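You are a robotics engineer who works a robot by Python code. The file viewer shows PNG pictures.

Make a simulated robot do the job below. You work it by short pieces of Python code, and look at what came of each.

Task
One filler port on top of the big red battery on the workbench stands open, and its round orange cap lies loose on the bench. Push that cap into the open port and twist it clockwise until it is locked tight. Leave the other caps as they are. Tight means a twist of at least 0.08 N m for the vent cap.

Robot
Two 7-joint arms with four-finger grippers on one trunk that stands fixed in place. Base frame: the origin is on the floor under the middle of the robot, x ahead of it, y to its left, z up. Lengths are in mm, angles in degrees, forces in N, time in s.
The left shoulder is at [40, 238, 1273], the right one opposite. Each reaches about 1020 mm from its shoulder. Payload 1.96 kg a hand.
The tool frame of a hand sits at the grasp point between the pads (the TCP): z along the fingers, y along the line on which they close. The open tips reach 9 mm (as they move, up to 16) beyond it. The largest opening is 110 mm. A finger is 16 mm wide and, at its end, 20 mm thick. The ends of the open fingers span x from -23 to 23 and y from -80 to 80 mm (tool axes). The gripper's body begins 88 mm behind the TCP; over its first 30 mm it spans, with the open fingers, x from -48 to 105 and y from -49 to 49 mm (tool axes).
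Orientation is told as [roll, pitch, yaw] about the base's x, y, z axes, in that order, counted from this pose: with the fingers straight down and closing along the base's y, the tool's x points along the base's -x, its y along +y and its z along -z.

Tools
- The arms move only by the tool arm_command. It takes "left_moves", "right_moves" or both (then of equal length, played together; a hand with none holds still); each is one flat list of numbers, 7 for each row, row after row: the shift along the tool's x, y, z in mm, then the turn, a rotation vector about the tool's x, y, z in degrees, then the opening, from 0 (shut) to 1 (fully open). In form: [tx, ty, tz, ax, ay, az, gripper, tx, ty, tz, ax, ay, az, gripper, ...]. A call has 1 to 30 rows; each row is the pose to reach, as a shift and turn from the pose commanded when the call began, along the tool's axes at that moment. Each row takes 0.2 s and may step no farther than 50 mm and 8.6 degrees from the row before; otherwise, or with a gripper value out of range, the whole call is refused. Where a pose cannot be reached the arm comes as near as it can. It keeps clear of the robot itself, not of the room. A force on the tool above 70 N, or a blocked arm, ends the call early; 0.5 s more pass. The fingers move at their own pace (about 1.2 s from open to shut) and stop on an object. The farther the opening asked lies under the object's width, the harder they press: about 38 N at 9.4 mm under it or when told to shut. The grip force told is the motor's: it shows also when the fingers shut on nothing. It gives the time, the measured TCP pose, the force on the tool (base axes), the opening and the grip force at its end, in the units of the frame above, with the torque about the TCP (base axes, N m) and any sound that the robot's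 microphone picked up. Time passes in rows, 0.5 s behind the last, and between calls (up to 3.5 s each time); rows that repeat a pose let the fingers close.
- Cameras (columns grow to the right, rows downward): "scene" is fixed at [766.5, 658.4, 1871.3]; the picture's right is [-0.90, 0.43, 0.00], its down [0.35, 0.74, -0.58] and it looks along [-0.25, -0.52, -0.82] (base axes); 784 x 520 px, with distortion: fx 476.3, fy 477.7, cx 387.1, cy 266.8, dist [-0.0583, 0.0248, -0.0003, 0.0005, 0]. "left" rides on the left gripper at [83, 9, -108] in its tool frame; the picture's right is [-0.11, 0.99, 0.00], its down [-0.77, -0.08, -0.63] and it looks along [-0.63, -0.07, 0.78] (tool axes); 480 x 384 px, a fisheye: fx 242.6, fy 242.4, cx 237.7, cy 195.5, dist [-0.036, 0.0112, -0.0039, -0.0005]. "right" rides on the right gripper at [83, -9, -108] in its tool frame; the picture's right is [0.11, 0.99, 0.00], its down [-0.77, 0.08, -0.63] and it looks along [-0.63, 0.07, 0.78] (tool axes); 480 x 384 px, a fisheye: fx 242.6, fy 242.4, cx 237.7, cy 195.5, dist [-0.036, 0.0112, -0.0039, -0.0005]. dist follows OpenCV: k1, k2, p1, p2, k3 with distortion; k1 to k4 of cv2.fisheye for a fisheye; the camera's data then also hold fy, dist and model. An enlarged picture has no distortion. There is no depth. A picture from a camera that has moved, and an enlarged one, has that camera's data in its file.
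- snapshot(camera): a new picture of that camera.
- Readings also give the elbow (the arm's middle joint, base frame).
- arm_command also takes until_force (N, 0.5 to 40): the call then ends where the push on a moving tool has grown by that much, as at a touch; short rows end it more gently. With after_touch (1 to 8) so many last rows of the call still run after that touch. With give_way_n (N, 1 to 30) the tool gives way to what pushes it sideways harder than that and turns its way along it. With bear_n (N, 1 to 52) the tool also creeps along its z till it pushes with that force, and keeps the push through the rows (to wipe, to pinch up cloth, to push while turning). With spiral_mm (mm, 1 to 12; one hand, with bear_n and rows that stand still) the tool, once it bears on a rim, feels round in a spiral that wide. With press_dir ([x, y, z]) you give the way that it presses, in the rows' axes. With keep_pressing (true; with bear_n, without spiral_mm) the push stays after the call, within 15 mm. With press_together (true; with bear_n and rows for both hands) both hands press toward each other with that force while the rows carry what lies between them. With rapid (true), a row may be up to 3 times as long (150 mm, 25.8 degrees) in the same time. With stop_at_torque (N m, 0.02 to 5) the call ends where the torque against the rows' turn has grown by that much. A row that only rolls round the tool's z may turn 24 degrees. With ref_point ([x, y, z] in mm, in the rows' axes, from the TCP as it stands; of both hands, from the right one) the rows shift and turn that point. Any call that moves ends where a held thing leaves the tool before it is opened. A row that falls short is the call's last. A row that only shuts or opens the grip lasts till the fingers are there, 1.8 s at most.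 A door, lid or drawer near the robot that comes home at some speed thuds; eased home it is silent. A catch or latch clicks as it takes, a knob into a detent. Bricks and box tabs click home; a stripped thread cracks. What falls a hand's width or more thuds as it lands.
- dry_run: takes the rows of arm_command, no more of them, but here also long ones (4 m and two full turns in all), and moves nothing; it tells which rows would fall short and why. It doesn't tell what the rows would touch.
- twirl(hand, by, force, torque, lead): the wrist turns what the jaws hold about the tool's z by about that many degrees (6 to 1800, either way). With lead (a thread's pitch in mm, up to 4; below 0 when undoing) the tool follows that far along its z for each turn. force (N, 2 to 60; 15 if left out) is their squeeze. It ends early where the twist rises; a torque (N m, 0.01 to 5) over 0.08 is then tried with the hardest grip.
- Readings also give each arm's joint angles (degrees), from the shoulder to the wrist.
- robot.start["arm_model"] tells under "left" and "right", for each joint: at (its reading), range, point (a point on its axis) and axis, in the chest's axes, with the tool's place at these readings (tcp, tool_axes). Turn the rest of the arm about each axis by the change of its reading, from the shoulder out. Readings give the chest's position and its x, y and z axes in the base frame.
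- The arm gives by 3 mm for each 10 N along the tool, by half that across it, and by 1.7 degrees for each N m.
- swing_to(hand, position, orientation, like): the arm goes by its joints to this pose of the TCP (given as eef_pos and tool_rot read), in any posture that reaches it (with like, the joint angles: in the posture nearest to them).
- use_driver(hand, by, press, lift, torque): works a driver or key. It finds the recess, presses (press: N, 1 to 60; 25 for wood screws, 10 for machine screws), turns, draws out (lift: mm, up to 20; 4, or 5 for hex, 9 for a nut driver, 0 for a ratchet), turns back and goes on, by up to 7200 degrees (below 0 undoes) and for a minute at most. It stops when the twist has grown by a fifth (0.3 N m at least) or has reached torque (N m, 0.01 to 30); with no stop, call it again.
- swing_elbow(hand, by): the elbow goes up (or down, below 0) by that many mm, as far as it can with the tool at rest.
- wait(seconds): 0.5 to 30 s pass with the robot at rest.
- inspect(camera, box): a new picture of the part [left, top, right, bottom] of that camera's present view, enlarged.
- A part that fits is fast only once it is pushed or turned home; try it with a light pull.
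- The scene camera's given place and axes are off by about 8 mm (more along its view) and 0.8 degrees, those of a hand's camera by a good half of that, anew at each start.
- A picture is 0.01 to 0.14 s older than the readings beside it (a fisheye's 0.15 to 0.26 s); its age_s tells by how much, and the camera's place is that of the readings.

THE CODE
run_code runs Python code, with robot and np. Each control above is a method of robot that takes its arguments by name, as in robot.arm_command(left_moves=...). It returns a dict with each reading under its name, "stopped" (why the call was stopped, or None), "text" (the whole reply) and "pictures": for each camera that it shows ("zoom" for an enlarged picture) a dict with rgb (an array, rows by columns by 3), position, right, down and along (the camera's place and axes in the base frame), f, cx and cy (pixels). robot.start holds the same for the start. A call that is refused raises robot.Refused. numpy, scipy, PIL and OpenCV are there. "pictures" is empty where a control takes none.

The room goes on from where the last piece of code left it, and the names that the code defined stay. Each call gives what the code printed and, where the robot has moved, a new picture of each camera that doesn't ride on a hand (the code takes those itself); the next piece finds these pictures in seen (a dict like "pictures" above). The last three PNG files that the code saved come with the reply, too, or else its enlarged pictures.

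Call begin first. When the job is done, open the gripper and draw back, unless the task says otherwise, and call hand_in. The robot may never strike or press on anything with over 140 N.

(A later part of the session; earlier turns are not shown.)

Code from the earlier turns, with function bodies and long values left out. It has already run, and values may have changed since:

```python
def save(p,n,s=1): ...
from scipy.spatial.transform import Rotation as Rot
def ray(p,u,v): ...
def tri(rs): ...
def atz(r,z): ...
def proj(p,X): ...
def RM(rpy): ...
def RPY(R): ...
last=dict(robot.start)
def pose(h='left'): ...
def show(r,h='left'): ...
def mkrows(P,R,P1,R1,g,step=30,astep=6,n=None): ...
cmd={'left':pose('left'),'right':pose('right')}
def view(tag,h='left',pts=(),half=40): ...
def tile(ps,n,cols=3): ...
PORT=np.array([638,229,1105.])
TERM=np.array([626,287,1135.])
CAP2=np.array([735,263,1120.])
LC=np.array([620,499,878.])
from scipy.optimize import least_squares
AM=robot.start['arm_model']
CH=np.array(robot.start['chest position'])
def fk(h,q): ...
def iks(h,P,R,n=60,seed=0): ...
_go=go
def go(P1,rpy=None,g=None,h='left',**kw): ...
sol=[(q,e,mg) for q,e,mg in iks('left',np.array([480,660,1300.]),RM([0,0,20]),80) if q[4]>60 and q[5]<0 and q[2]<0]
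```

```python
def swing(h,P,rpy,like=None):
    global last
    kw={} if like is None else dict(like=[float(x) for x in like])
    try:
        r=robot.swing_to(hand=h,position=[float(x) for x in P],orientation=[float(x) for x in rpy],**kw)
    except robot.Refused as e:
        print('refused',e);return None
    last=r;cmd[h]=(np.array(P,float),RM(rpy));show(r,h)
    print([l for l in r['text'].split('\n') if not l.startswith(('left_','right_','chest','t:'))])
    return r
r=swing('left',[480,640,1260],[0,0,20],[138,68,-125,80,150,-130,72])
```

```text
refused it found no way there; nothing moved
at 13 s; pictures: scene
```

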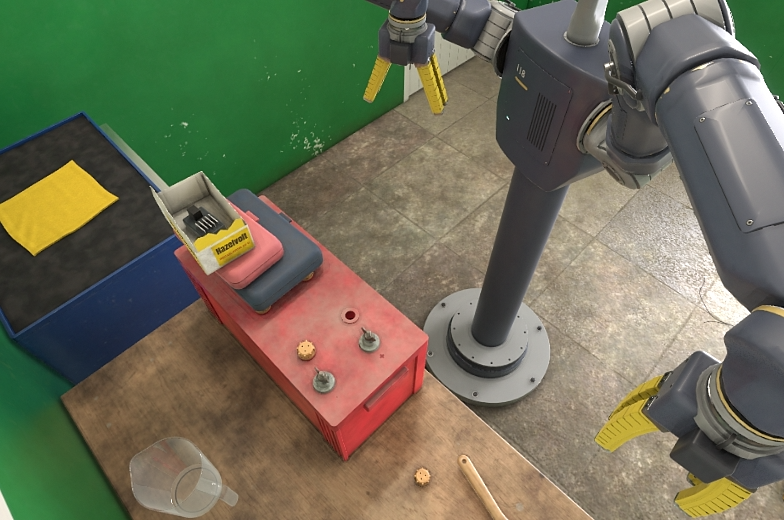

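```python
q0=np.array(last['left_joint angles'])
def pathinfo(h,qa,qb,n=30):
    Pa=fk(h,qa)[0];Pb=fk(h,qb)[0];dev=0;zmin=1e9;wz=1e9;ez=1e9;ymin=1e9
    for s in np.linspace(0,1,n):
        p,R,pts=fk(h,qa+(qb-qa)*s)
        t=np.clip((p-Pa)@(Pb-Pa)/max(1e-6,(Pb-Pa)@(Pb-Pa)),0,1)
        dev=max(dev,np.linalg.norm(p-Pa-t*(Pb-Pa)));zmin=min(zmin,p[2]);wz=min(wz,pts[5][2]);ez=min(ez,pts[3][2]);ymin=min(ymin,p[1],pts[5][1])
    return dict(dev=round(dev),sink=round(min(Pa[2],Pb[2])-zmin),wz=round(wz),ez=round(ez),ymin=round(ymin))
for P,rpy in [([480,640,1260],[0,0,-60]),([600,560,1200],[0,0,-60])]:
  for q,e,mg in sorted(iks('left',np.array(P,float),RM(rpy),50),key=lambda x:x[0][2]):
    if mg>3: print(P,q.round(0),e.round(0),round(mg),pathinfo('left',q0,q))
print('port yaw100')
for q,e,mg in sorted(iks('left',np.array([638,229,1130.]),RM([0,0,100]),40),key=lambda x:x[0][2]):
    if mg>3: print(q.round(0),e.round(0),round(mg))
print('right arm')
for P,rpy in [([638,229,1130.],[0,0,100]),([620,499,875.],[0,0,60])]:
  for q,e,mg in sorted(iks('right',np.array(P),RM(rpy),25),key=lambda x:x[0][2]):
    if mg>3: print(P,q.round(0),e.round(0),round(mg))
```

```text
[480, 640, 1260] [ 122.   75.  -98.   83. -147.  151.   66.] [ 166.  657. 1346.] 13 {'dev': 644, 'sink': 0, 'wz': 1488, 'ez': 1346, 'ymin': 386}
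[480, 640, 1260] [ 116.   75.  -90.   83.  161. -156.   16.] [ 170.  657. 1337.] 3 {'dev': 760, 'sink': 0, 'wz': 1488, 'ez': 1337, 'ymin': 485}
[480, 640, 1260] [-16. 138. -13.  83. -60.  84.  81.] [ 163.  537. 1576.] 9 {'dev': 625, 'sink': 41, 'wz': 1345, 'ez': 1247, 'ymin': 547}
[480, 640, 1260] [-15. 126.   4.  83. -84.  99.  87.] [ 139.  596. 1515.] 21 {'dev': 581, 'sink': 40, 'wz': 1325, 'ez': 1229, 'ymin': 577}
[480, 640, 1260] [-16. 122.  11.  83. -92. 105.  87.] [ 136.  611. 1491.] 25 {'dev': 566, 'sink': 42, 'wz': 1316, 'ez': 1221, 'ymin': 588}
[480, 640, 1260] [ -32.  109.   45.   83. -122.  130.   80.] [ 146.  649. 1401.] 34 {'dev': 518, 'sink': 66, 'wz': 1239, 'ez': 1171, 'ymin': 635}
[480, 640, 1260] [101.   6.  70.  83.  26. 141. -28.] [ 465.  317. 1368.] 23 {'dev': 29, 'sink': 0, 'wz': 1488, 'ez': 1368, 'ymin': 640}
[480, 640, 1260] [ 101.    6.   70.   83.  -45. -141.  -99.] [ 465.  316. 1369.] 23 {'dev': 285, 'sink': 0, 'wz': 1488, 'ez': 1369, 'ymin': 640}
[480, 640, 1260] [101.   6.  71.  83.  26. 140. -27.] [ 465.  316. 1370.] 24 {'dev': 28, 'sink': 0, 'wz': 1488, 'ez': 1370, 'ymin': 640}
[480, 640, 1260] [ 127.    5.  104.   83. -100.  -96. -111.] [ 395.  308. 1528.] 28 {'dev': 254, 'sink': 0, 'wz': 1488, 'ez': 1528, 'ymin': 640}
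[480, 640, 1260] [135.   8. 115.  83.  14.  86.  23.] [ 356.  328. 1569.] 31 {'dev': 5, 'sink': 0, 'wz': 1488, 'ez': 1569, 'ymin': 640}
[480, 640, 1260] [ 136.    9.  117.   83. -119.  -84. -106.] [ 350.  333. 1575.] 30 {'dev': 248, 'sink': 0, 'wz': 1488, 'ez': 1575, 'ymin': 640}
[480, 640, 1260] [137.   9. 118.  83.  12.  83.  26.] [ 346.  335. 1578.] 29 {'dev': 4, 'sink': 0, 'wz': 1488, 'ez': 1578, 'ymin': 640}
[480, 640, 1260] [141.  11. 124.  83.   6.  80.  33.] [ 324.  351. 1593.] 23 {'dev': 4, 'sink': 0, 'wz': 1488, 'ez': 1593, 'ymin': 640}
[600, 560, 1200] [ 131.   56. -134.   75. -101.  106.   97.] [ 256.  592. 1429.] 13 {'dev': 737, 'sink': 0, 'wz': 1428, 'ez': 1429, 'ymin': 204}
[600, 560, 1200] [  88.   59.  -60.   75.  150. -158.   23.] [ 292.  603. 1279.] 6 {'dev': 615, 'sink': 0, 'wz': 1428, 'ez': 1279, 'ymin': 461}
[600, 560, 1200] [-39. 135.  18.  75. -74.  88.  96.] [ 263.  545. 1501.] 12 {'dev': 611, 'sink': 12, 'wz': 1282, 'ez': 1214, 'ymin': 548}
[600, 560, 1200] [-39. 134.  19.  75. -75.  89.  96.] [ 264.  546. 1499.] 13 {'dev': 610, 'sink': 13, 'wz': 1280, 'ez': 1213, 'ymin': 549}
[600, 560, 1200] [-41. 131.  26.  75. 153. -94. -27.] [ 259.  563. 1479.] 11 {'dev': 730, 'sink': 90, 'wz': 1267, 'ez': 1204, 'ymin': 560}
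[600, 560, 1200] [-44. 128.  33.  75. -90.  98.  97.] [ 257.  576. 1460.] 19 {'dev': 590, 'sink': 21, 'wz': 1253, 'ez': 1195, 'ymin': 560}
[600, 560, 1200] [ 89.   0.  63.  75.  31. 156. -21.] [ 482.  270. 1283.] 8 {'dev': 33, 'sink': 0, 'wz': 1428, 'ez': 1283, 'ymin': 560}
[600, 560, 1200] [  91.   -0.   65.   75.  -21. -152.  -71.] [ 482.  266. 1290.] 12 {'dev': 296, 'sink': 0, 'wz': 1428, 'ez': 1290, 'ymin': 560}
[600, 560, 1200] [  95.   -2.   73.   75.  -38. -138.  -82.] [ 480.  255. 1322.] 21 {'dev': 287, 'sink': 0, 'wz': 1428, 'ez': 1322, 'ymin': 560}
[600, 560, 1200] [112.  -3. 100.  75.  33. 106.  17.] [ 453.  248. 1431.] 20 {'dev': 7, 'sink': 0, 'wz': 1428, 'ez': 1431, 'ymin': 560}
[600, 560, 1200] [113.  -3. 103.  75.  32. 103.  19.] [ 450.  250. 1440.] 20 {'dev': 8, 'sink': 0, 'wz': 1428, 'ez': 1440, 'ymin': 560}
[600, 560, 1200] [116.  -2. 108.  75. -90. -98. -97.] [ 441.  256. 1460.] 21 {'dev': 263, 'sink': 0, 'wz': 1428, 'ez': 1460, 'ymin': 560}
[600, 560, 1200] [117.  -2. 109.  76. -92. -97. -97.] [ 438.  257. 1465.] 21 {'dev': 262, 'sink': 0, 'wz': 1428, 'ez': 1465, 'ymin': 560}
[600, 560, 1200] [132.   8. 136.  75.   8.  77.  48.] [ 379.  322. 1545.] 11 {'dev': 11, 'sink': 0, 'wz': 1428, 'ez': 1545, 'ymin': 560}
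[600, 560, 1200] [ 135.   11.  143.   75. -138.  -74.  -84.] [ 363.  344. 1556.] 4 {'dev': 249, 'sink': 0, 'wz': 1428, 'ez': 1556, 'ymin': 560}
port yaw100
[ 123.   29. -133.   90.  144.  -80.  167.] [ 384.  433. 1472.] 5
[ 123.   30. -132.   90.  -83.   81.  -59.] [ 384.  435. 1470.] 15
[ 100.   38.  -93.   90. -119.  114.  -65.] [ 404.  482. 1336.] 45
[  93.   37.  -82.   90. -131.  124.  -70.] [ 410.  481. 1298.] 33
right arm
at 13 s; pictures: none, as the robot has not moved
```

```python
def ik1(h,P,R,qi,j3=None):
    rg=np.array(AM[h]['range'])
    def f(q):
        p,r,_=fk(h,q);e=np.r_[p-P,Rot.from_matrix(r@R.T).as_rotvec(degrees=True)*5]
        return np.r_[e,(q[2]-j3)*2] if j3 is not None else np.r_[e,(q-qi)*0.01]
    s=least_squares(f,np.clip(qi,rg[:,0]+.1,rg[:,1]-.1),bounds=(rg[:,0],rg[:,1]));return s.x,s.cost
W=np.array([480,640,1500.]);ax=np.array([0.68,-0.73,0]);ax/=np.linalg.norm(ax)
plan=[];q=q0
for j3,tilt,yaw in [(85,25,0),(45,50,-20),(0,55,-20),(-45,50,-30),(-85,30,-45),(-115,0,-60)]:
    R=Rot.from_rotvec(ax*np.radians(tilt)).as_matrix()@RM([0,0,yaw])
    Wk=W+np.array([0,0,-50 if j3<-100 else 0])
    P=Wk+R[:,2]*228
    qn,c=ik1('left',P,R,q,j3)
    print(P.round(0),RPY(R).round(0),qn.round(0),round(c,2),fk('left',qn)[2][3].round(0),pathinfo('left',q,qn))
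    plan.append((P,RPY(R),qn));q=qn
```

```text
[ 551.  706. 1293.] [ 18. -18.  -3.] [114.   4.  85.  82.  57.  94.  62.] 0.0 [ 441.  301. 1451.] {'dev': 23, 'sink': 1, 'wz': 1500, 'ez': 1451, 'ymin': 640}
[ 608.  759. 1353.] [ 47. -20. -29.] [ 86.  17.  45.  82. 100. 117.  45.] 0.0 [ 456.  390. 1264.] {'dev': 39, 'sink': 0, 'wz': 1498, 'ez': 1264, 'ymin': 640}
[ 617.  767. 1369.] [ 52. -22. -31.] [ 69.  51.   0.  82. 149. 127.  85.] 0.0 [ 314.  579. 1204.] {'dev': 52, 'sink': 0, 'wz': 1500, 'ez': 1204, 'ymin': 640}
[ 608.  759. 1353.] [ 49. -13. -36.] [ 81.  62. -30.  80. 164. 130.  90.] 888.42 [ 266.  619. 1263.] {'dev': 17, 'sink': 0, 'wz': 1500, 'ez': 1204, 'ymin': 620}
[ 563.  718. 1303.] [ 30.  -1. -45.] [ 98.  66. -59.  78. 164. 161.  60.] 3028.5 [ 239.  631. 1318.] {'dev': 4, 'sink': 0, 'wz': 1515, 'ez': 1263, 'ymin': 612}
[ 480.  640. 1222.] [  0.   0. -60.] [ 92.  62. -61.  63. 164. 164.  35.] 15984.61 [ 272.  615. 1295.] {'dev': 4, 'sink': 0, 'wz': 1442, 'ez': 1295, 'ymin': 614}
at 13 s; pictures: none, as the robot has not moved
```

```python
def wr(q): return fk('left',q)[2][5]
def armfor(W,j3,qi):
    f=lambda x: wr(np.array([x[0],x[1],j3,x[2],0,0,0]))-W
    s=least_squares(f,[qi[0],qi[1],qi[3]]);return s.x
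qe,c=ik1('left',np.array([500,620,1220.]),RM([0,0,-30]),np.array([125,65,-115,80,150,-130,40.]),-115);print(qe.round(),c)
W0=wr(q0);W1=wr(qe);plan=[];q=q0;N=8
for k in range(1,N+1):
    s=k/N;qq=q0+(qe-q0)*s
    x=armfor(W0+(W1-W0)*s,qq[2],q);qq[0],qq[1],qq[3]=x
    P,R,pts=fk('left',qq)
    print(P.round(0),RPY(R).round(0),qq.round(0),pts[3].round(0),pathinfo('left',q,qq))
    plan.append((P,RPY(R),qq));q=qq
```

```text
[ 130.   73. -115.   86.  147. -131.   29.] 2.6477281261438853e-26
[ 428.  799. 1416.] [42.  5. 15.] [124.   8.  88.  69.  14.  74.  96.] [ 398.  330. 1517.] {'dev': 26, 'sink': 9, 'wz': 1585, 'ez': 1517, 'ymin': 657}
[ 395.  861. 1562.] [89. 26. 23.] [104.  12.  59.  72.  33.  45.  86.] [ 450.  357. 1390.] {'dev': 34, 'sink': 0, 'wz': 1566, 'ez': 1390, 'ymin': 652}
[ 460.  793. 1719.] [157.  35.  63.] [86. 26. 30. 75. 52. 16. 77.] [ 430.  448. 1270.] {'dev': 41, 'sink': 0, 'wz': 1547, 'ez': 1270, 'ymin': 646}
[ 616.  662. 1716.] [-146.    2.   96.] [ 75.  47.   1.  78.  71. -14.  67.] [ 341.  560. 1226.] {'dev': 41, 'sink': 0, 'wz': 1527, 'ez': 1226, 'ymin': 641}
[ 712.  596. 1554.] [-105.  -37.   89.] [ 78.  63. -28.  80.  90. -43.  58.] [ 256.  625. 1257.] {'dev': 34, 'sink': 0, 'wz': 1507, 'ez': 1226, 'ymin': 595}
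[ 693.  583. 1384.] [-46. -50.  40.] [ 92.  71. -57.  82. 109. -72.  48.] [ 209.  647. 1295.] {'dev': 19, 'sink': 0, 'wz': 1487, 'ez': 1257, 'ymin': 576}
[ 605.  591. 1270.] [ -7. -29.  -3.] [ 110.   74.  -86.   84.  128. -101.   38.] [ 184.  654. 1327.] {'dev': 11, 'sink': 0, 'wz': 1468, 'ez': 1295, 'ymin': 579}
[ 500.  620. 1220.] [ -0.   0. -30.] [ 130.   73. -115.   86.  147. -131.   29.] [ 168.  653. 1360.] {'dev': 9, 'sink': 0, 'wz': 1448, 'ez': 1327, 'ymin': 591}
at 13 s; pictures: none, as the robot has not moved
```

```python
plan=[];q=q0
for k in range(1,N+1):
    s=k/N;qq=q0+(qe-q0)*s
    x=armfor(W0+(W1-W0)*s+np.sin(np.pi*s)*np.array([-80,70,-90]),qq[2],q);qq[0],qq[1],qq[3]=x
    P,R,pts=fk('left',qq)
    print(P.round(0),RPY(R).round(0),qq.round(0),pts[3].round(0),pathinfo('left',q,qq),round(np.linalg.norm(P-np.array([766,658,1871]))))
    plan.append((P,RPY(R),qq));q=qq
for P,rpy,qq in plan[:4]:
    r=swing('left',P,rpy,qq)
    if r is None or r['stopped'] or np.abs(np.array(r['left_joint angles'])-qq).max()>35: break
```

```text
[ 380.  808. 1374.] [38.  8. 21.] [123.  10.  88.  74.  14.  74.  96.] [ 400.  346. 1507.] {'dev': 27, 'sink': 25, 'wz': 1552, 'ez': 1507, 'ymin': 662} 647
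[ 295.  886. 1502.] [90. 30. 36.] [96. 18. 59. 80. 33. 45. 86.] [ 447.  401. 1334.] {'dev': 41, 'sink': 0, 'wz': 1503, 'ez': 1334, 'ymin': 684} 640
[ 386.  823. 1660.] [173.  29.  89.] [67. 40. 30. 84. 52. 16. 77.] [ 352.  536. 1173.] {'dev': 55, 'sink': 0, 'wz': 1463, 'ez': 1173, 'ymin': 701} 464
[ 596.  730. 1566.] [-127.  -20.  111.] [ 47.  71.   1.  86.  71. -14.  67.] [ 169.  655. 1197.] {'dev': 53, 'sink': 0, 'wz': 1437, 'ez': 1165, 'ymin': 710} 356
[ 644.  707. 1395.] [-79. -47.  84.] [ 58.  82. -28.  88.  90. -43.  58.] [ 118.  674. 1257.] {'dev': 27, 'sink': 0, 'wz': 1424, 'ez': 1197, 'ymin': 698} 494
[ 621.  661. 1289.] [-34. -45.  37.] [ 82.  83. -57.  88. 109. -72.  48.] [ 126.  673. 1278.] {'dev': 9, 'sink': 0, 'wz': 1424, 'ez': 1257, 'ymin': 661} 600
[ 566.  620. 1231.] [ -8. -26.  -0.] [ 107.   80.  -86.   88.  128. -101.   38.] [ 146.  667. 1308.] {'dev': 10, 'sink': 0, 'wz': 1424, 'ez': 1278, 'ymin': 620} 672
[ 500.  620. 1220.] [ -0.   0. -30.] [ 130.   73. -115.   86.  147. -131.   29.] [ 168.  653. 1360.] {'dev': 13, 'sink': 5, 'wz': 1433, 'ez': 1308, 'ymin': 611} 704
t 15.1 stop None pos [380.1, 808.4, 1375.2] rot [38.1, 7.5, 20.6] F [-0.6, -0.4, -0.6] T [-0.01, 0.0, 0.0] open 66.5 gf 2.9
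   joints [121.0, 9.9, 85.5, 74.6, 16.9, 75.7, 93.1] elbow [410.0, 346.7, 1495.4] {}
[]
t 16.7 stop None pos [294.7, 885.9, 1501.2] rot [89.5, 29.6, 35.5] F [0.1, -0.4, 0.4] T [-0.04, -0.01, 0.02] open 66.5 gf 2.5
   joints [114.7, 11.7, 82.7, 80.2, -22.7, 36.8, 129.1] elbow [428.7, 359.5, 1457.7] {}
[]
at 17 s; pictures: scene
```

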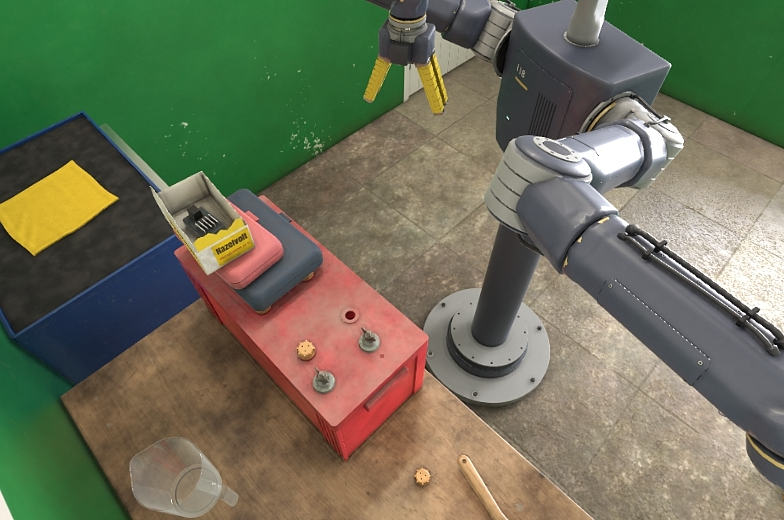

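```python
qn=np.array(last['left_joint angles'])
for P,rpy,qq in plan[2:]: print(qq.round(),pathinfo('left',qn,qq))
r=robot.swing_elbow(hand='left',by=-300);last=r;show(r)
qn=np.array(last['left_joint angles'])
for P,rpy,qq in plan[2:]: print(qq.round(),pathinfo('left',qn,qq))
```

```text
[67. 40. 30. 84. 52. 16. 77.] {'dev': 93, 'sink': 0, 'wz': 1463, 'ez': 1173, 'ymin': 701}
[ 47.  71.   1.  86.  71. -14.  67.] {'dev': 217, 'sink': 0, 'wz': 1437, 'ez': 1189, 'ymin': 701}
[ 58.  82. -28.  88.  90. -43.  58.] {'dev': 332, 'sink': 0, 'wz': 1424, 'ez': 1243, 'ymin': 687}
[ 82.  83. -57.  88. 109. -72.  48.] {'dev': 451, 'sink': 0, 'wz': 1424, 'ez': 1278, 'ymin': 616}
[ 107.   80.  -86.   88.  128. -101.   38.] {'dev': 561, 'sink': 0, 'wz': 1433, 'ez': 1308, 'ymin': 521}
[ 130.   73. -115.   86.  147. -131.   29.] {'dev': 664, 'sink': 0, 'wz': 1448, 'ez': 1360, 'ymin': 418}
t 19.5 stop None pos [296.1, 885.6, 1501.1] rot [89.7, 29.5, 35.6] F [0.4, -0.1, 0.0] T [0.0, 0.0, 0.03] open 66.5 gf 2.6
   joints [72.9, 40.9, 24.3, 80.3, 67.7, 89.5, 55.3] elbow [358.6, 539.5, 1205.5] {}
[67. 40. 30. 84. 52. 16. 77.] {'dev': 48, 'sink': 0, 'wz': 1463, 'ez': 1173, 'ymin': 701}
[ 47.  71.   1.  86.  71. -14.  67.] {'dev': 158, 'sink': 0, 'wz': 1437, 'ez': 1178, 'ymin': 701}
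[ 58.  82. -28.  88.  90. -43.  58.] {'dev': 279, 'sink': 0, 'wz': 1424, 'ez': 1204, 'ymin': 677}
[ 82.  83. -57.  88. 109. -72.  48.] {'dev': 390, 'sink': 0, 'wz': 1424, 'ez': 1205, 'ymin': 592}
[ 107.   80.  -86.   88.  128. -101.   38.] {'dev': 486, 'sink': 0, 'wz': 1433, 'ez': 1205, 'ymin': 499}
[ 130.   73. -115.   86.  147. -131.   29.] {'dev': 569, 'sink': 0, 'wz': 1448, 'ez': 1205, 'ymin': 403}
at 19 s; pictures: scene
```

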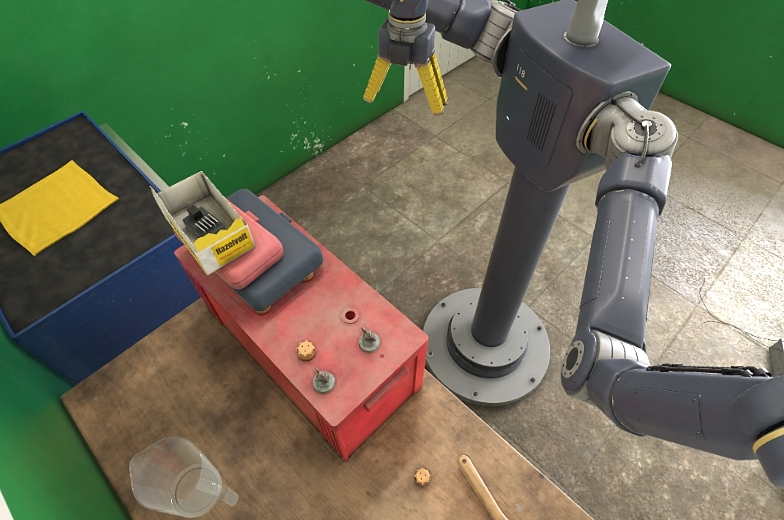

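```python
for P,rpy,qq in plan[3:]:
    r=swing('left',P,rpy,qq)
    print('wanted',qq.round())
    if r is None or r['stopped'] or np.abs(np.array(r['left_joint angles'])-qq).max()>50: break
```

```text
refused it found no way there; nothing moved
wanted [ 47.  71.   1.  86.  71. -14.  67.]
at 19 s; pictures: scene
```

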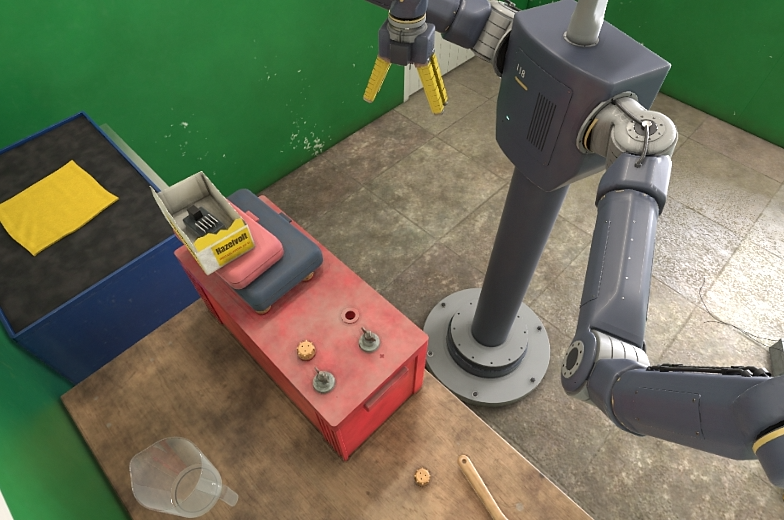

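```python
def hop(qq):
    qn=np.array(last['left_joint angles']);qq=np.array(qq,float)
    P,R,pts=fk('left',qq);print('to',P.round(),RPY(R).round(),pts[3].round(),pathinfo('left',qn,qq))
    return swing('left',P,RPY(R),qq)
for qq in [[68,45,18,82,68,35,58],[64,50,10,84,70,-25,60]]:
    r=hop(qq)
    if r is None or r['stopped'] or np.abs(np.array(r['left_joint angles'])-qq).max()>40: break
```

```text
to [ 388.  808. 1676.] [165.  32.  85.] [ 334.  558. 1187.] {'dev': 32, 'sink': 0, 'wz': 1489, 'ez': 1187, 'ymin': 688}
t 24.1 stop None pos [387.8, 808.5, 1675.3] rot [164.4, 31.5, 85.3] F [-0.2, -0.2, -0.5] T [0.0, -0.02, -0.01] open 66.5 gf 3.2
   joints [-7.4, 119.4, 1.5, 82.1, 108.6, 126.9, 55.6] elbow [100.5, 622.3, 1486.1] {}
[]
at 24 s; pictures: scene
```

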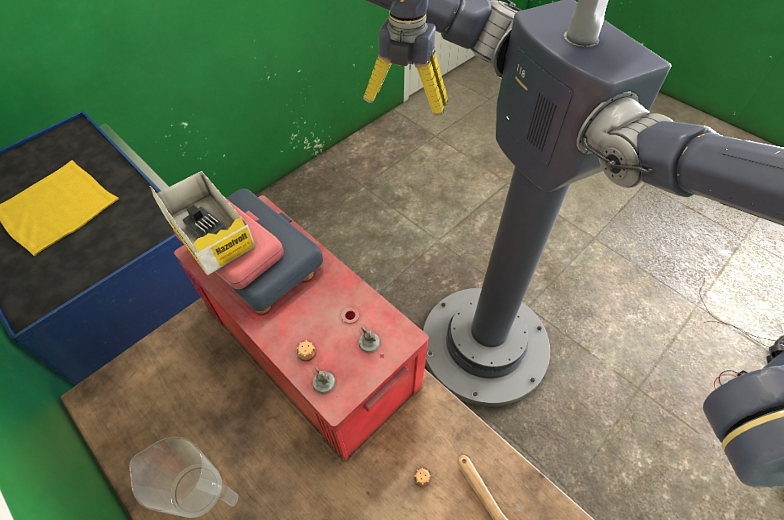

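```python
qn=np.array(last['left_joint angles'])
for qq in [[-7,119,1.5,82,108,50,55],[-7,119,1.5,82,108,-50,55],[80,65,-50,82,110,60,55],[80,65,-50,82,110,-50,55],[90,65,-65,82,110,70,55],[90,65,-65,82,110,-70,55],[60,55,0,82,110,60,55],[60,55,0,82,110,-60,55]]:
    qq=np.array(qq,float);P,R,pts=fk('left',qq);print(qq,P.round(),R[:,2].round(2),pts[3].round(),pts[5].round(),pathinfo('left',qn,qq))
```

```text
[ -7.  119.    1.5  82.  108.   50.   55. ] [ 607.  714. 1637.] [0.75 0.1  0.66] [  98.  624. 1482.] [ 437.  691. 1487.] {'dev': 42, 'sink': 0, 'wz': 1487, 'ez': 1482, 'ymin': 688}
[ -7.  119.    1.5  82.  108.  -50.   55. ] [ 591.  772. 1341.] [ 0.68  0.36 -0.64] [  98.  624. 1482.] [ 437.  691. 1487.] {'dev': 191, 'sink': 0, 'wz': 1487, 'ez': 1482, 'ymin': 688}
[ 80.  65. -50.  82. 110.  60.  55.] [ 639.  703. 1601.] [0.39 0.48 0.78] [ 250.  628. 1257.] [ 550.  592. 1423.] {'dev': 202, 'sink': 99, 'wz': 1348, 'ez': 1235, 'ymin': 592}
[ 80.  65. -50.  82. 110. -50.  55.] [ 753.  501. 1376.] [ 0.89 -0.4  -0.2 ] [ 250.  628. 1257.] [ 550.  592. 1423.] {'dev': 164, 'sink': 0, 'wz': 1348, 'ez': 1235, 'ymin': 501}
[ 90.  65. -65.  82. 110.  70.  55.] [ 643.  687. 1607.] [0.35 0.51 0.78] [ 254.  626. 1286.] [ 563.  571. 1428.] {'dev': 225, 'sink': 127, 'wz': 1333, 'ez': 1246, 'ymin': 571}
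[ 90.  65. -65.  82. 110. -70.  55.] [ 738.  504. 1298.] [ 0.77 -0.29 -0.57] [ 254.  626. 1286.] [ 563.  571. 1428.] {'dev': 169, 'sink': 0, 'wz': 1333, 'ez': 1246, 'ymin': 504}
[ 60.  55.   0.  82. 110.  60.  55.] [ 506.  850. 1574.] [0.1  0.81 0.58] [ 276.  600. 1174.] [ 483.  666. 1441.] {'dev': 170, 'sink': 48, 'wz': 1402, 'ez': 1172, 'ymin': 666}
[ 60.  55.   0.  82. 110. -60.  55.] [ 685.  571. 1490.] [ 0.88 -0.42  0.21] [ 276.  600. 1174.] [ 483.  666. 1441.] {'dev': 117, 'sink': 0, 'wz': 1402, 'ez': 1172, 'ymin': 571}
at 24 s; pictures: none, as the robot has not moved
```

```python
for qq in [[80,65,-50,82,110,-60,55],[70,60,-25,82,110,-60,55],[60,55,0,82,110,-60,55]]:
    r=hop(qq)
    if r is not None: break
```

```text
to [ 745.  505. 1343.] [-65. -36.  50.] [ 250.  628. 1257.] {'dev': 160, 'sink': 0, 'wz': 1348, 'ez': 1235, 'ymin': 505}
t 29.8 stop None pos [745.3, 505.0, 1344.0] rot [-64.4, -35.9, 50.4] F [0.6, -0.2, 0.4] T [0.02, -0.01, 0.01] open 66.5 gf 2.7
   joints [78.3, 64.5, -47.3, 82.3, 109.1, -61.4, 55.8] elbow [254.0, 626.5, 1252.9] {}
[]
at 30 s; pictures: scene
```

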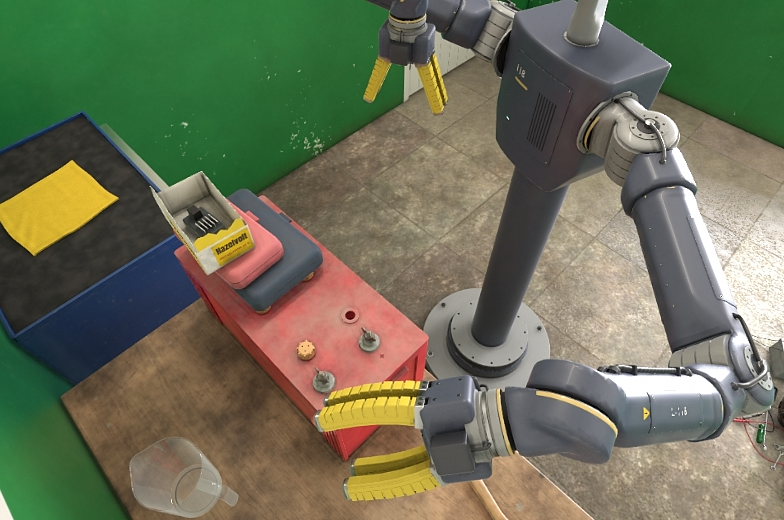

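```python
r=robot.swing_elbow(hand='left',by=110);last=r;show(r)
go([600,480,1220],[0,0,0],g=0.6)
P,R=cmd['left']
for yaw in [-140,-125,-80,-35,20,60]:
    print(yaw,robot.dry_run(left_moves=mkrows(P,R,[638,229,1135],RM([0,0,yaw]),0.3,n=8))['text'])
for yaw in [-80,-35,20,60]:
    print(yaw,robot.dry_run(left_moves=mkrows(P,R,[620,499,875],RM([0,0,yaw]),0.3,n=8))['text'])
```

```text
t 32.0 stop None pos [745.7, 504.9, 1344.1] rot [-64.5, -35.8, 50.3] F [0.3, -0.5, -0.3] T [-0.03, 0.05, 0.0] open 66.5 gf 2.6
   joints [120.0, 68.0, -109.8, 82.3, 128.8, -37.0, 40.1] elbow [213.4, 637.5, 1361.6] {}
t 35.0 stop None pos [601.1, 480.1, 1218.5] rot [0.2, -0.3, 0.1] F [-0.6, 0.2, -0.5] T [0.0, 0.01, -0.02] open 66.5 gf 2.5
   joints [127.4, 54.8, -123.2, 83.5, 146.3, -110.8, 58.7] elbow [271.3, 584.8, 1427.8] {}
   !! ["left joints allow a turn about the tool's z of: [270.0, -120.0]"]
-140 every row is in reach
-125 every row is in reach
-80 every row is in reach
-35 every row is in reach
20 every row is in reach
60 every row is in reach
-80 every row is in reach
-35 every row is in reach
20 every row is in reach
60 every row is in reach
at 35 s; pictures: scene
```

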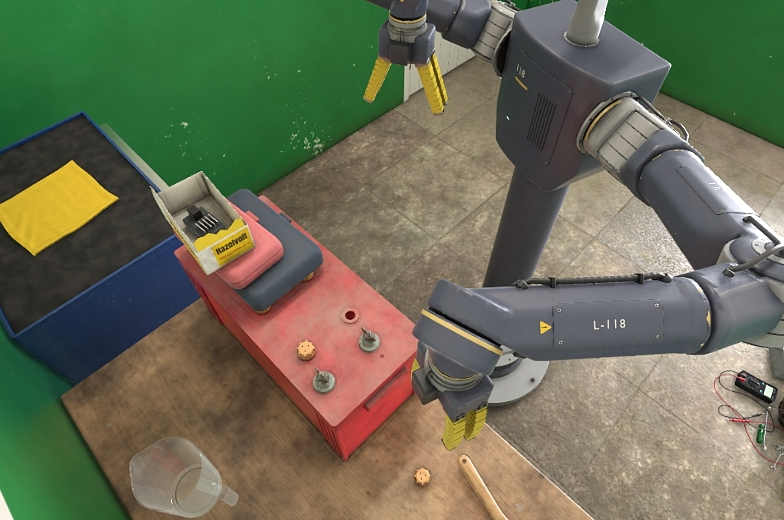

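```python
go([635,260,1220],[0,0,20],g=0.6,hold=2)
go([630,240,1185],[0,0,20],hold=2)
v2=view('v2',pts=[PORT,TERM,CAP2],half=40)
go([630,240,1185],[0,0,-30],hold=2)
v3=view('v3',pts=[PORT,TERM,CAP2],half=40)
go([638,240,1185],[0,0,-80],hold=2)
v4=view('v4',pts=[PORT,TERM,CAP2],half=40)
go([638,240,1185],[0,0,-140],hold=2)
v5=view('v5',pts=[PORT,TERM,CAP2],half=40)
tile(v2['z']+[v2['s']]+v3['z']+[v3['s']],'a.png',4)
tile(v4['z']+[v4['s']]+v5['z']+[v5['s']],'b.png',4)
```

```text
t 37.3 stop None pos [635.2, 259.0, 1221.0] rot [0.3, -0.1, 19.9] F [-0.3, -0.7, -0.7] T [0.01, 0.03, 0.03] open 66.5 gf 3.0
   joints [125.4, 34.3, -122.7, 86.5, 149.8, -99.1, 92.1] elbow [363.1, 464.9, 1483.3] {}
   !! ["left joints allow a turn about the tool's z of: [310.0, -90.0]"]
t 38.2 stop None pos [631.9, 239.5, 1185.5] rot [0.2, -0.1, 19.9] F [-0.2, 0.4, -0.9] T [-0.05, 0.01, 0.05] open 66.5 gf 2.5
   joints [122.6, 33.7, -122.4, 89.6, 145.6, -94.5, 93.7] elbow [376.8, 460.6, 1466.2] {}
   !! ["left joints allow a turn about the tool's z of: [320.0, -90.0]"]
t 40.5 stop None pos [629.4, 239.0, 1184.2] rot [0.0, 0.0, -30.1] F [0.0, -0.5, 0.6] T [-0.01, -0.04, -0.03] open 66.5 gf 2.7
   joints [115.2, 36.9, -109.4, 90.1, 142.9, -104.7, 51.9] elbow [382.5, 482.3, 1419.7] {}
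   !! ["left joints allow a turn about the tool's z of: [270.0, -140.0]"]
t 42.8 stop None pos [638.8, 239.6, 1184.4] rot [-0.2, -0.1, -80.1] F [-1.2, -0.1, 0.5] T [-0.01, 0.0, -0.03] open 66.5 gf 2.4
   joints [107.4, 37.6, -97.1, 88.2, 142.1, -115.3, 8.4] elbow [392.4, 484.9, 1378.1] {}
   !! ["left joints allow a turn about the tool's z of: [210.0, -190.0]"]
t 45.3 stop None pos [637.1, 240.0, 1183.7] rot [0.0, -0.1, -140.2] F [0.1, 0.7, 0.1] T [-0.03, -0.03, -0.02] open 66.5 gf 1.8
   joints [98.9, 37.6, -83.1, 88.3, 143.1, -128.6, -42.3] elbow [406.8, 480.7, 1335.3] {}
   !! ["left joints allow a turn about the tool's z of: [150.0, -250.0]"]
at 45 s; pictures: scene, a.png, b.png
```

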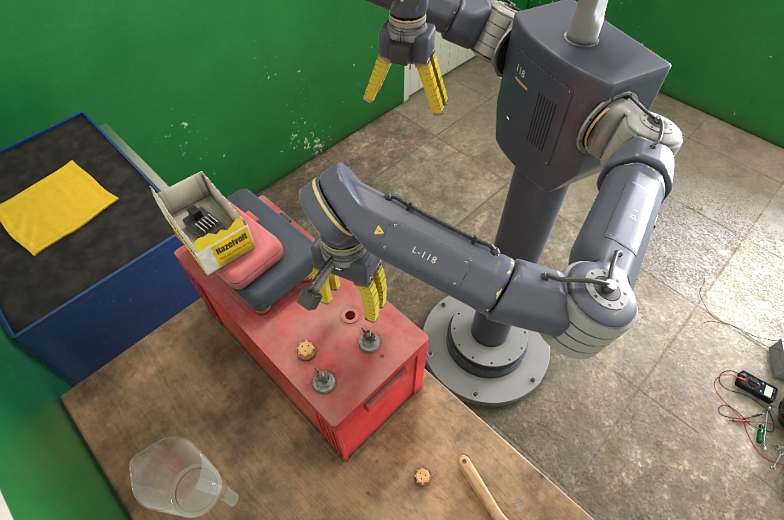

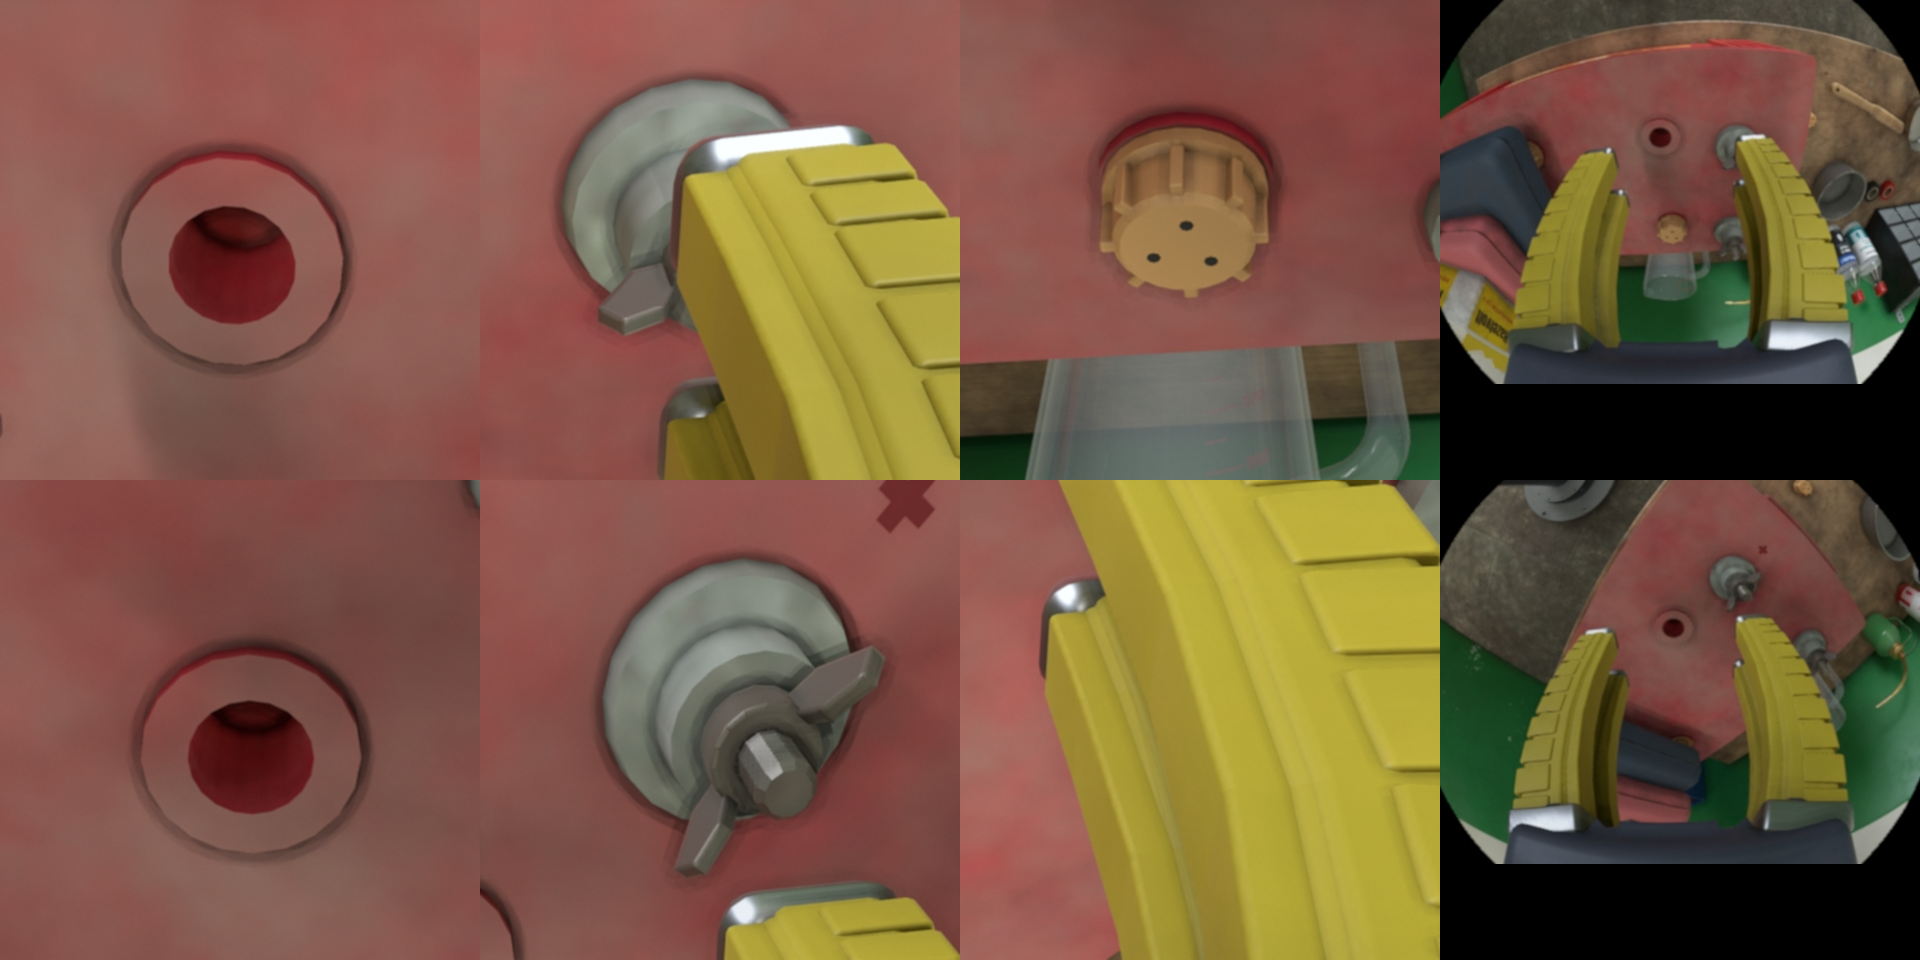

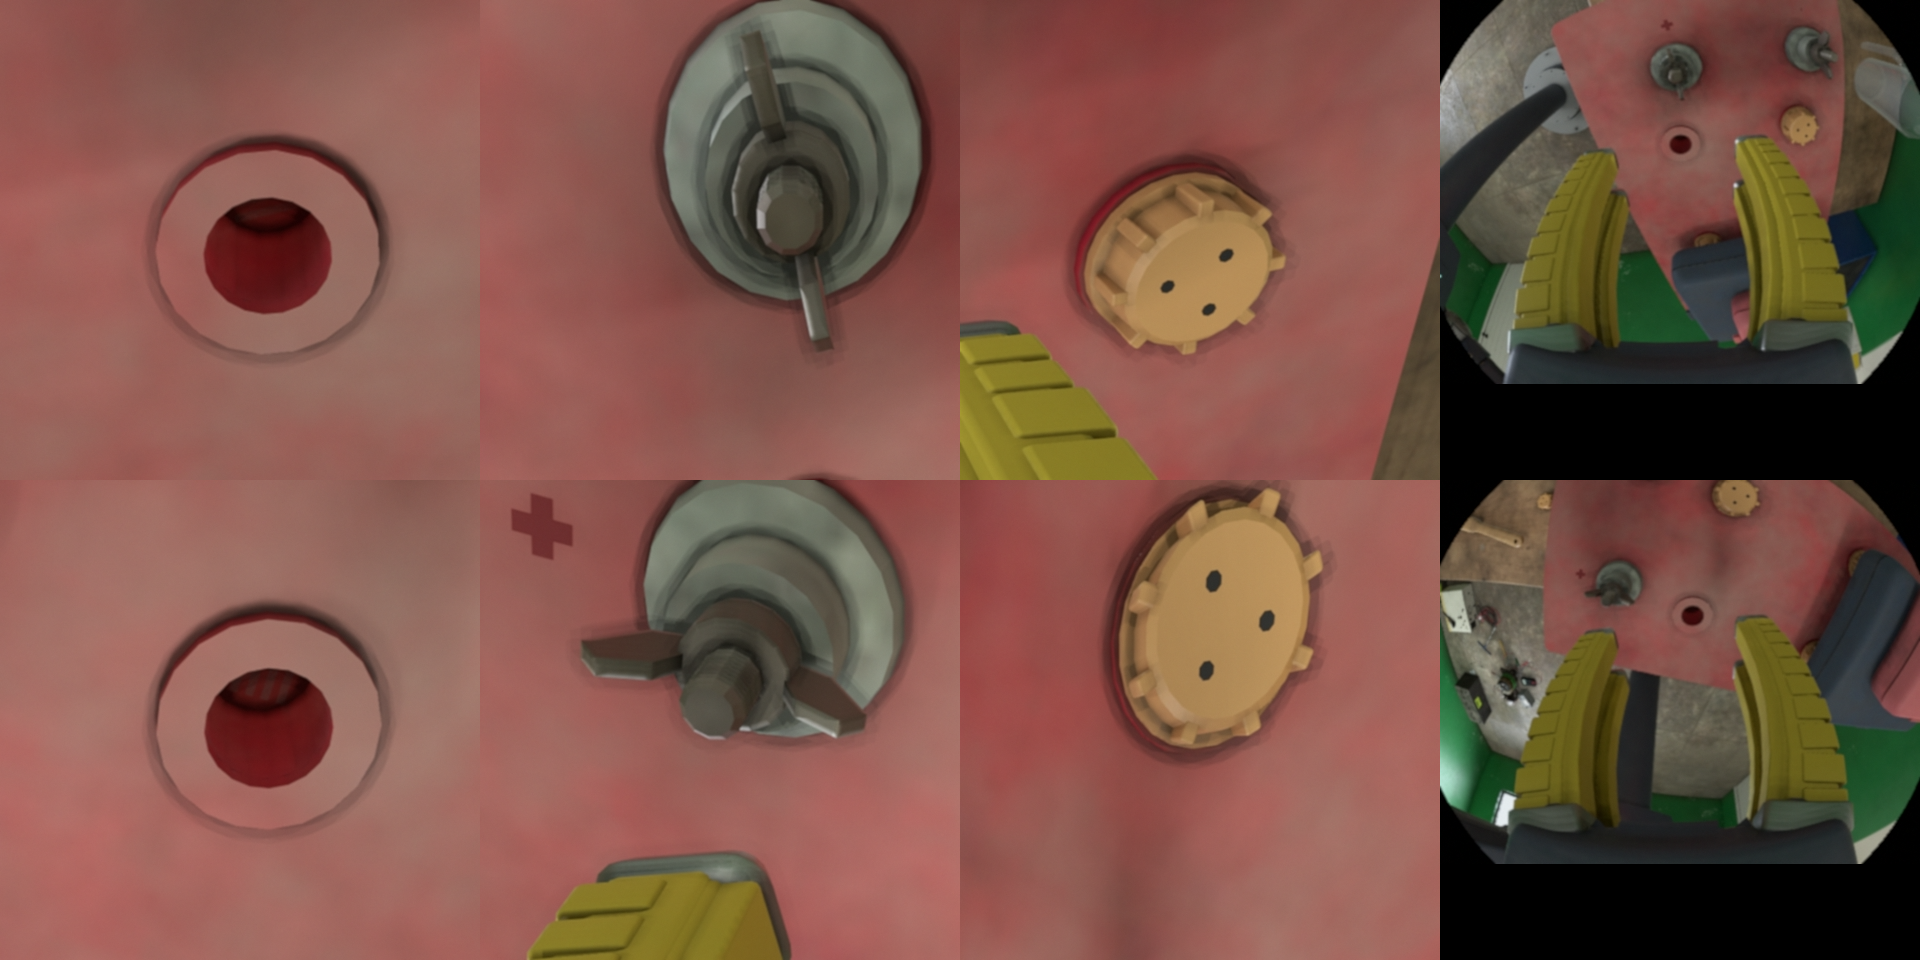

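```python
go([630,300,1230],[0,0,-110],hold=0)
go([612,510,1220],[0,0,-70],hold=0)
go([612,510,980],[0,0,-70],hold=2)
v6=view('v6',pts=[LC],half=35)
go([612,510,950],[0,0,-120],hold=2)
v7=view('v7',pts=[LC],half=35)
go([612,510,950],[0,0,-30],hold=2)
v8=view('v8',pts=[LC],half=35)
go([615,505,950],[0,0,10],hold=2)
v9=view('v9',pts=[LC],half=35)
tile([v['z'][0] for v in (v6,v7,v8,v9)]+[v['s'] for v in (v6,v7,v8,v9)],'a.png',4)
```

```text
t 46.8 stop None pos [630.7, 299.9, 1231.0] rot [0.2, -0.1, -109.9] F [0.0, -0.4, -0.3] T [-0.03, 0.03, 0.03] open 66.5 gf 2.0
   joints [107.9, 42.6, -90.7, 86.5, 148.1, -127.5, -19.3] elbow [370.5, 515.5, 1378.9] {}
   !! ["left joints allow a turn about the tool's z of: [180.0, -230.0]"]
t 48.8 stop None pos [611.6, 510.2, 1220.6] rot [0.0, -0.3, -70.0] F [0.4, 0.0, -0.1] T [0.0, 0.01, 0.0] open 66.5 gf 2.2
   joints [112.3, 57.7, -98.7, 77.5, 145.6, -128.2, -4.2] elbow [289.0, 594.5, 1366.2] {}
   !! ["left joints allow a turn about the tool's z of: [190.0, -200.0]"]
t 51.0 stop None pos [613.3, 511.7, 982.4] rot [0.1, -0.2, -70.0] F [0.4, -0.4, 0.0] T [-0.01, -0.01, 0.01] open 66.5 gf 2.9
   joints [85.5, 60.8, -92.8, 82.3, 119.6, -99.8, -17.7] elbow [281.4, 605.9, 1251.0] {}
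   !! ["left joints allow a turn about the tool's z of: [160.0, -200.0]"]
t 53.3 stop None pos [612.1, 510.4, 949.4] rot [-0.2, 0.2, -120.2] F [-0.2, -0.1, -0.7] T [0.01, -0.01, -0.02] open 66.5 gf 2.6
   joints [78.7, 60.2, -87.1, 81.9, 115.7, -99.2, -67.8] elbow [285.5, 605.9, 1228.4] {}
   !! ["left joints allow a turn about the tool's z of: [110.0, -250.0]"]
t 56.8 stop None pos [611.6, 509.3, 950.8] rot [0.1, 0.1, -29.9] F [1.0, -0.7, 0.1] T [0.0, 0.01, 0.04] open 66.5 gf 2.4
   joints [85.2, 60.1, -97.3, 81.9, 117.2, -93.8, 20.3] elbow [288.4, 604.5, 1250.1] {}
   !! ["left joints allow a turn about the tool's z of: [200.0, -160.0]"]
t 58.8 stop None pos [614.5, 504.8, 950.6] rot [0.1, 0.1, 10.0] F [0.3, 0.3, -0.8] T [0.03, 0.01, 0.01] open 66.5 gf 2.2
   joints [89.0, 59.2, -103.2, 81.8, 118.3, -90.8, 59.2] elbow [295.0, 602.9, 1261.2] {}
   !! ["left joints allow a turn about the tool's z of: [240.0, -120.0]"]
at 59 s; pictures: scene, a.png
```

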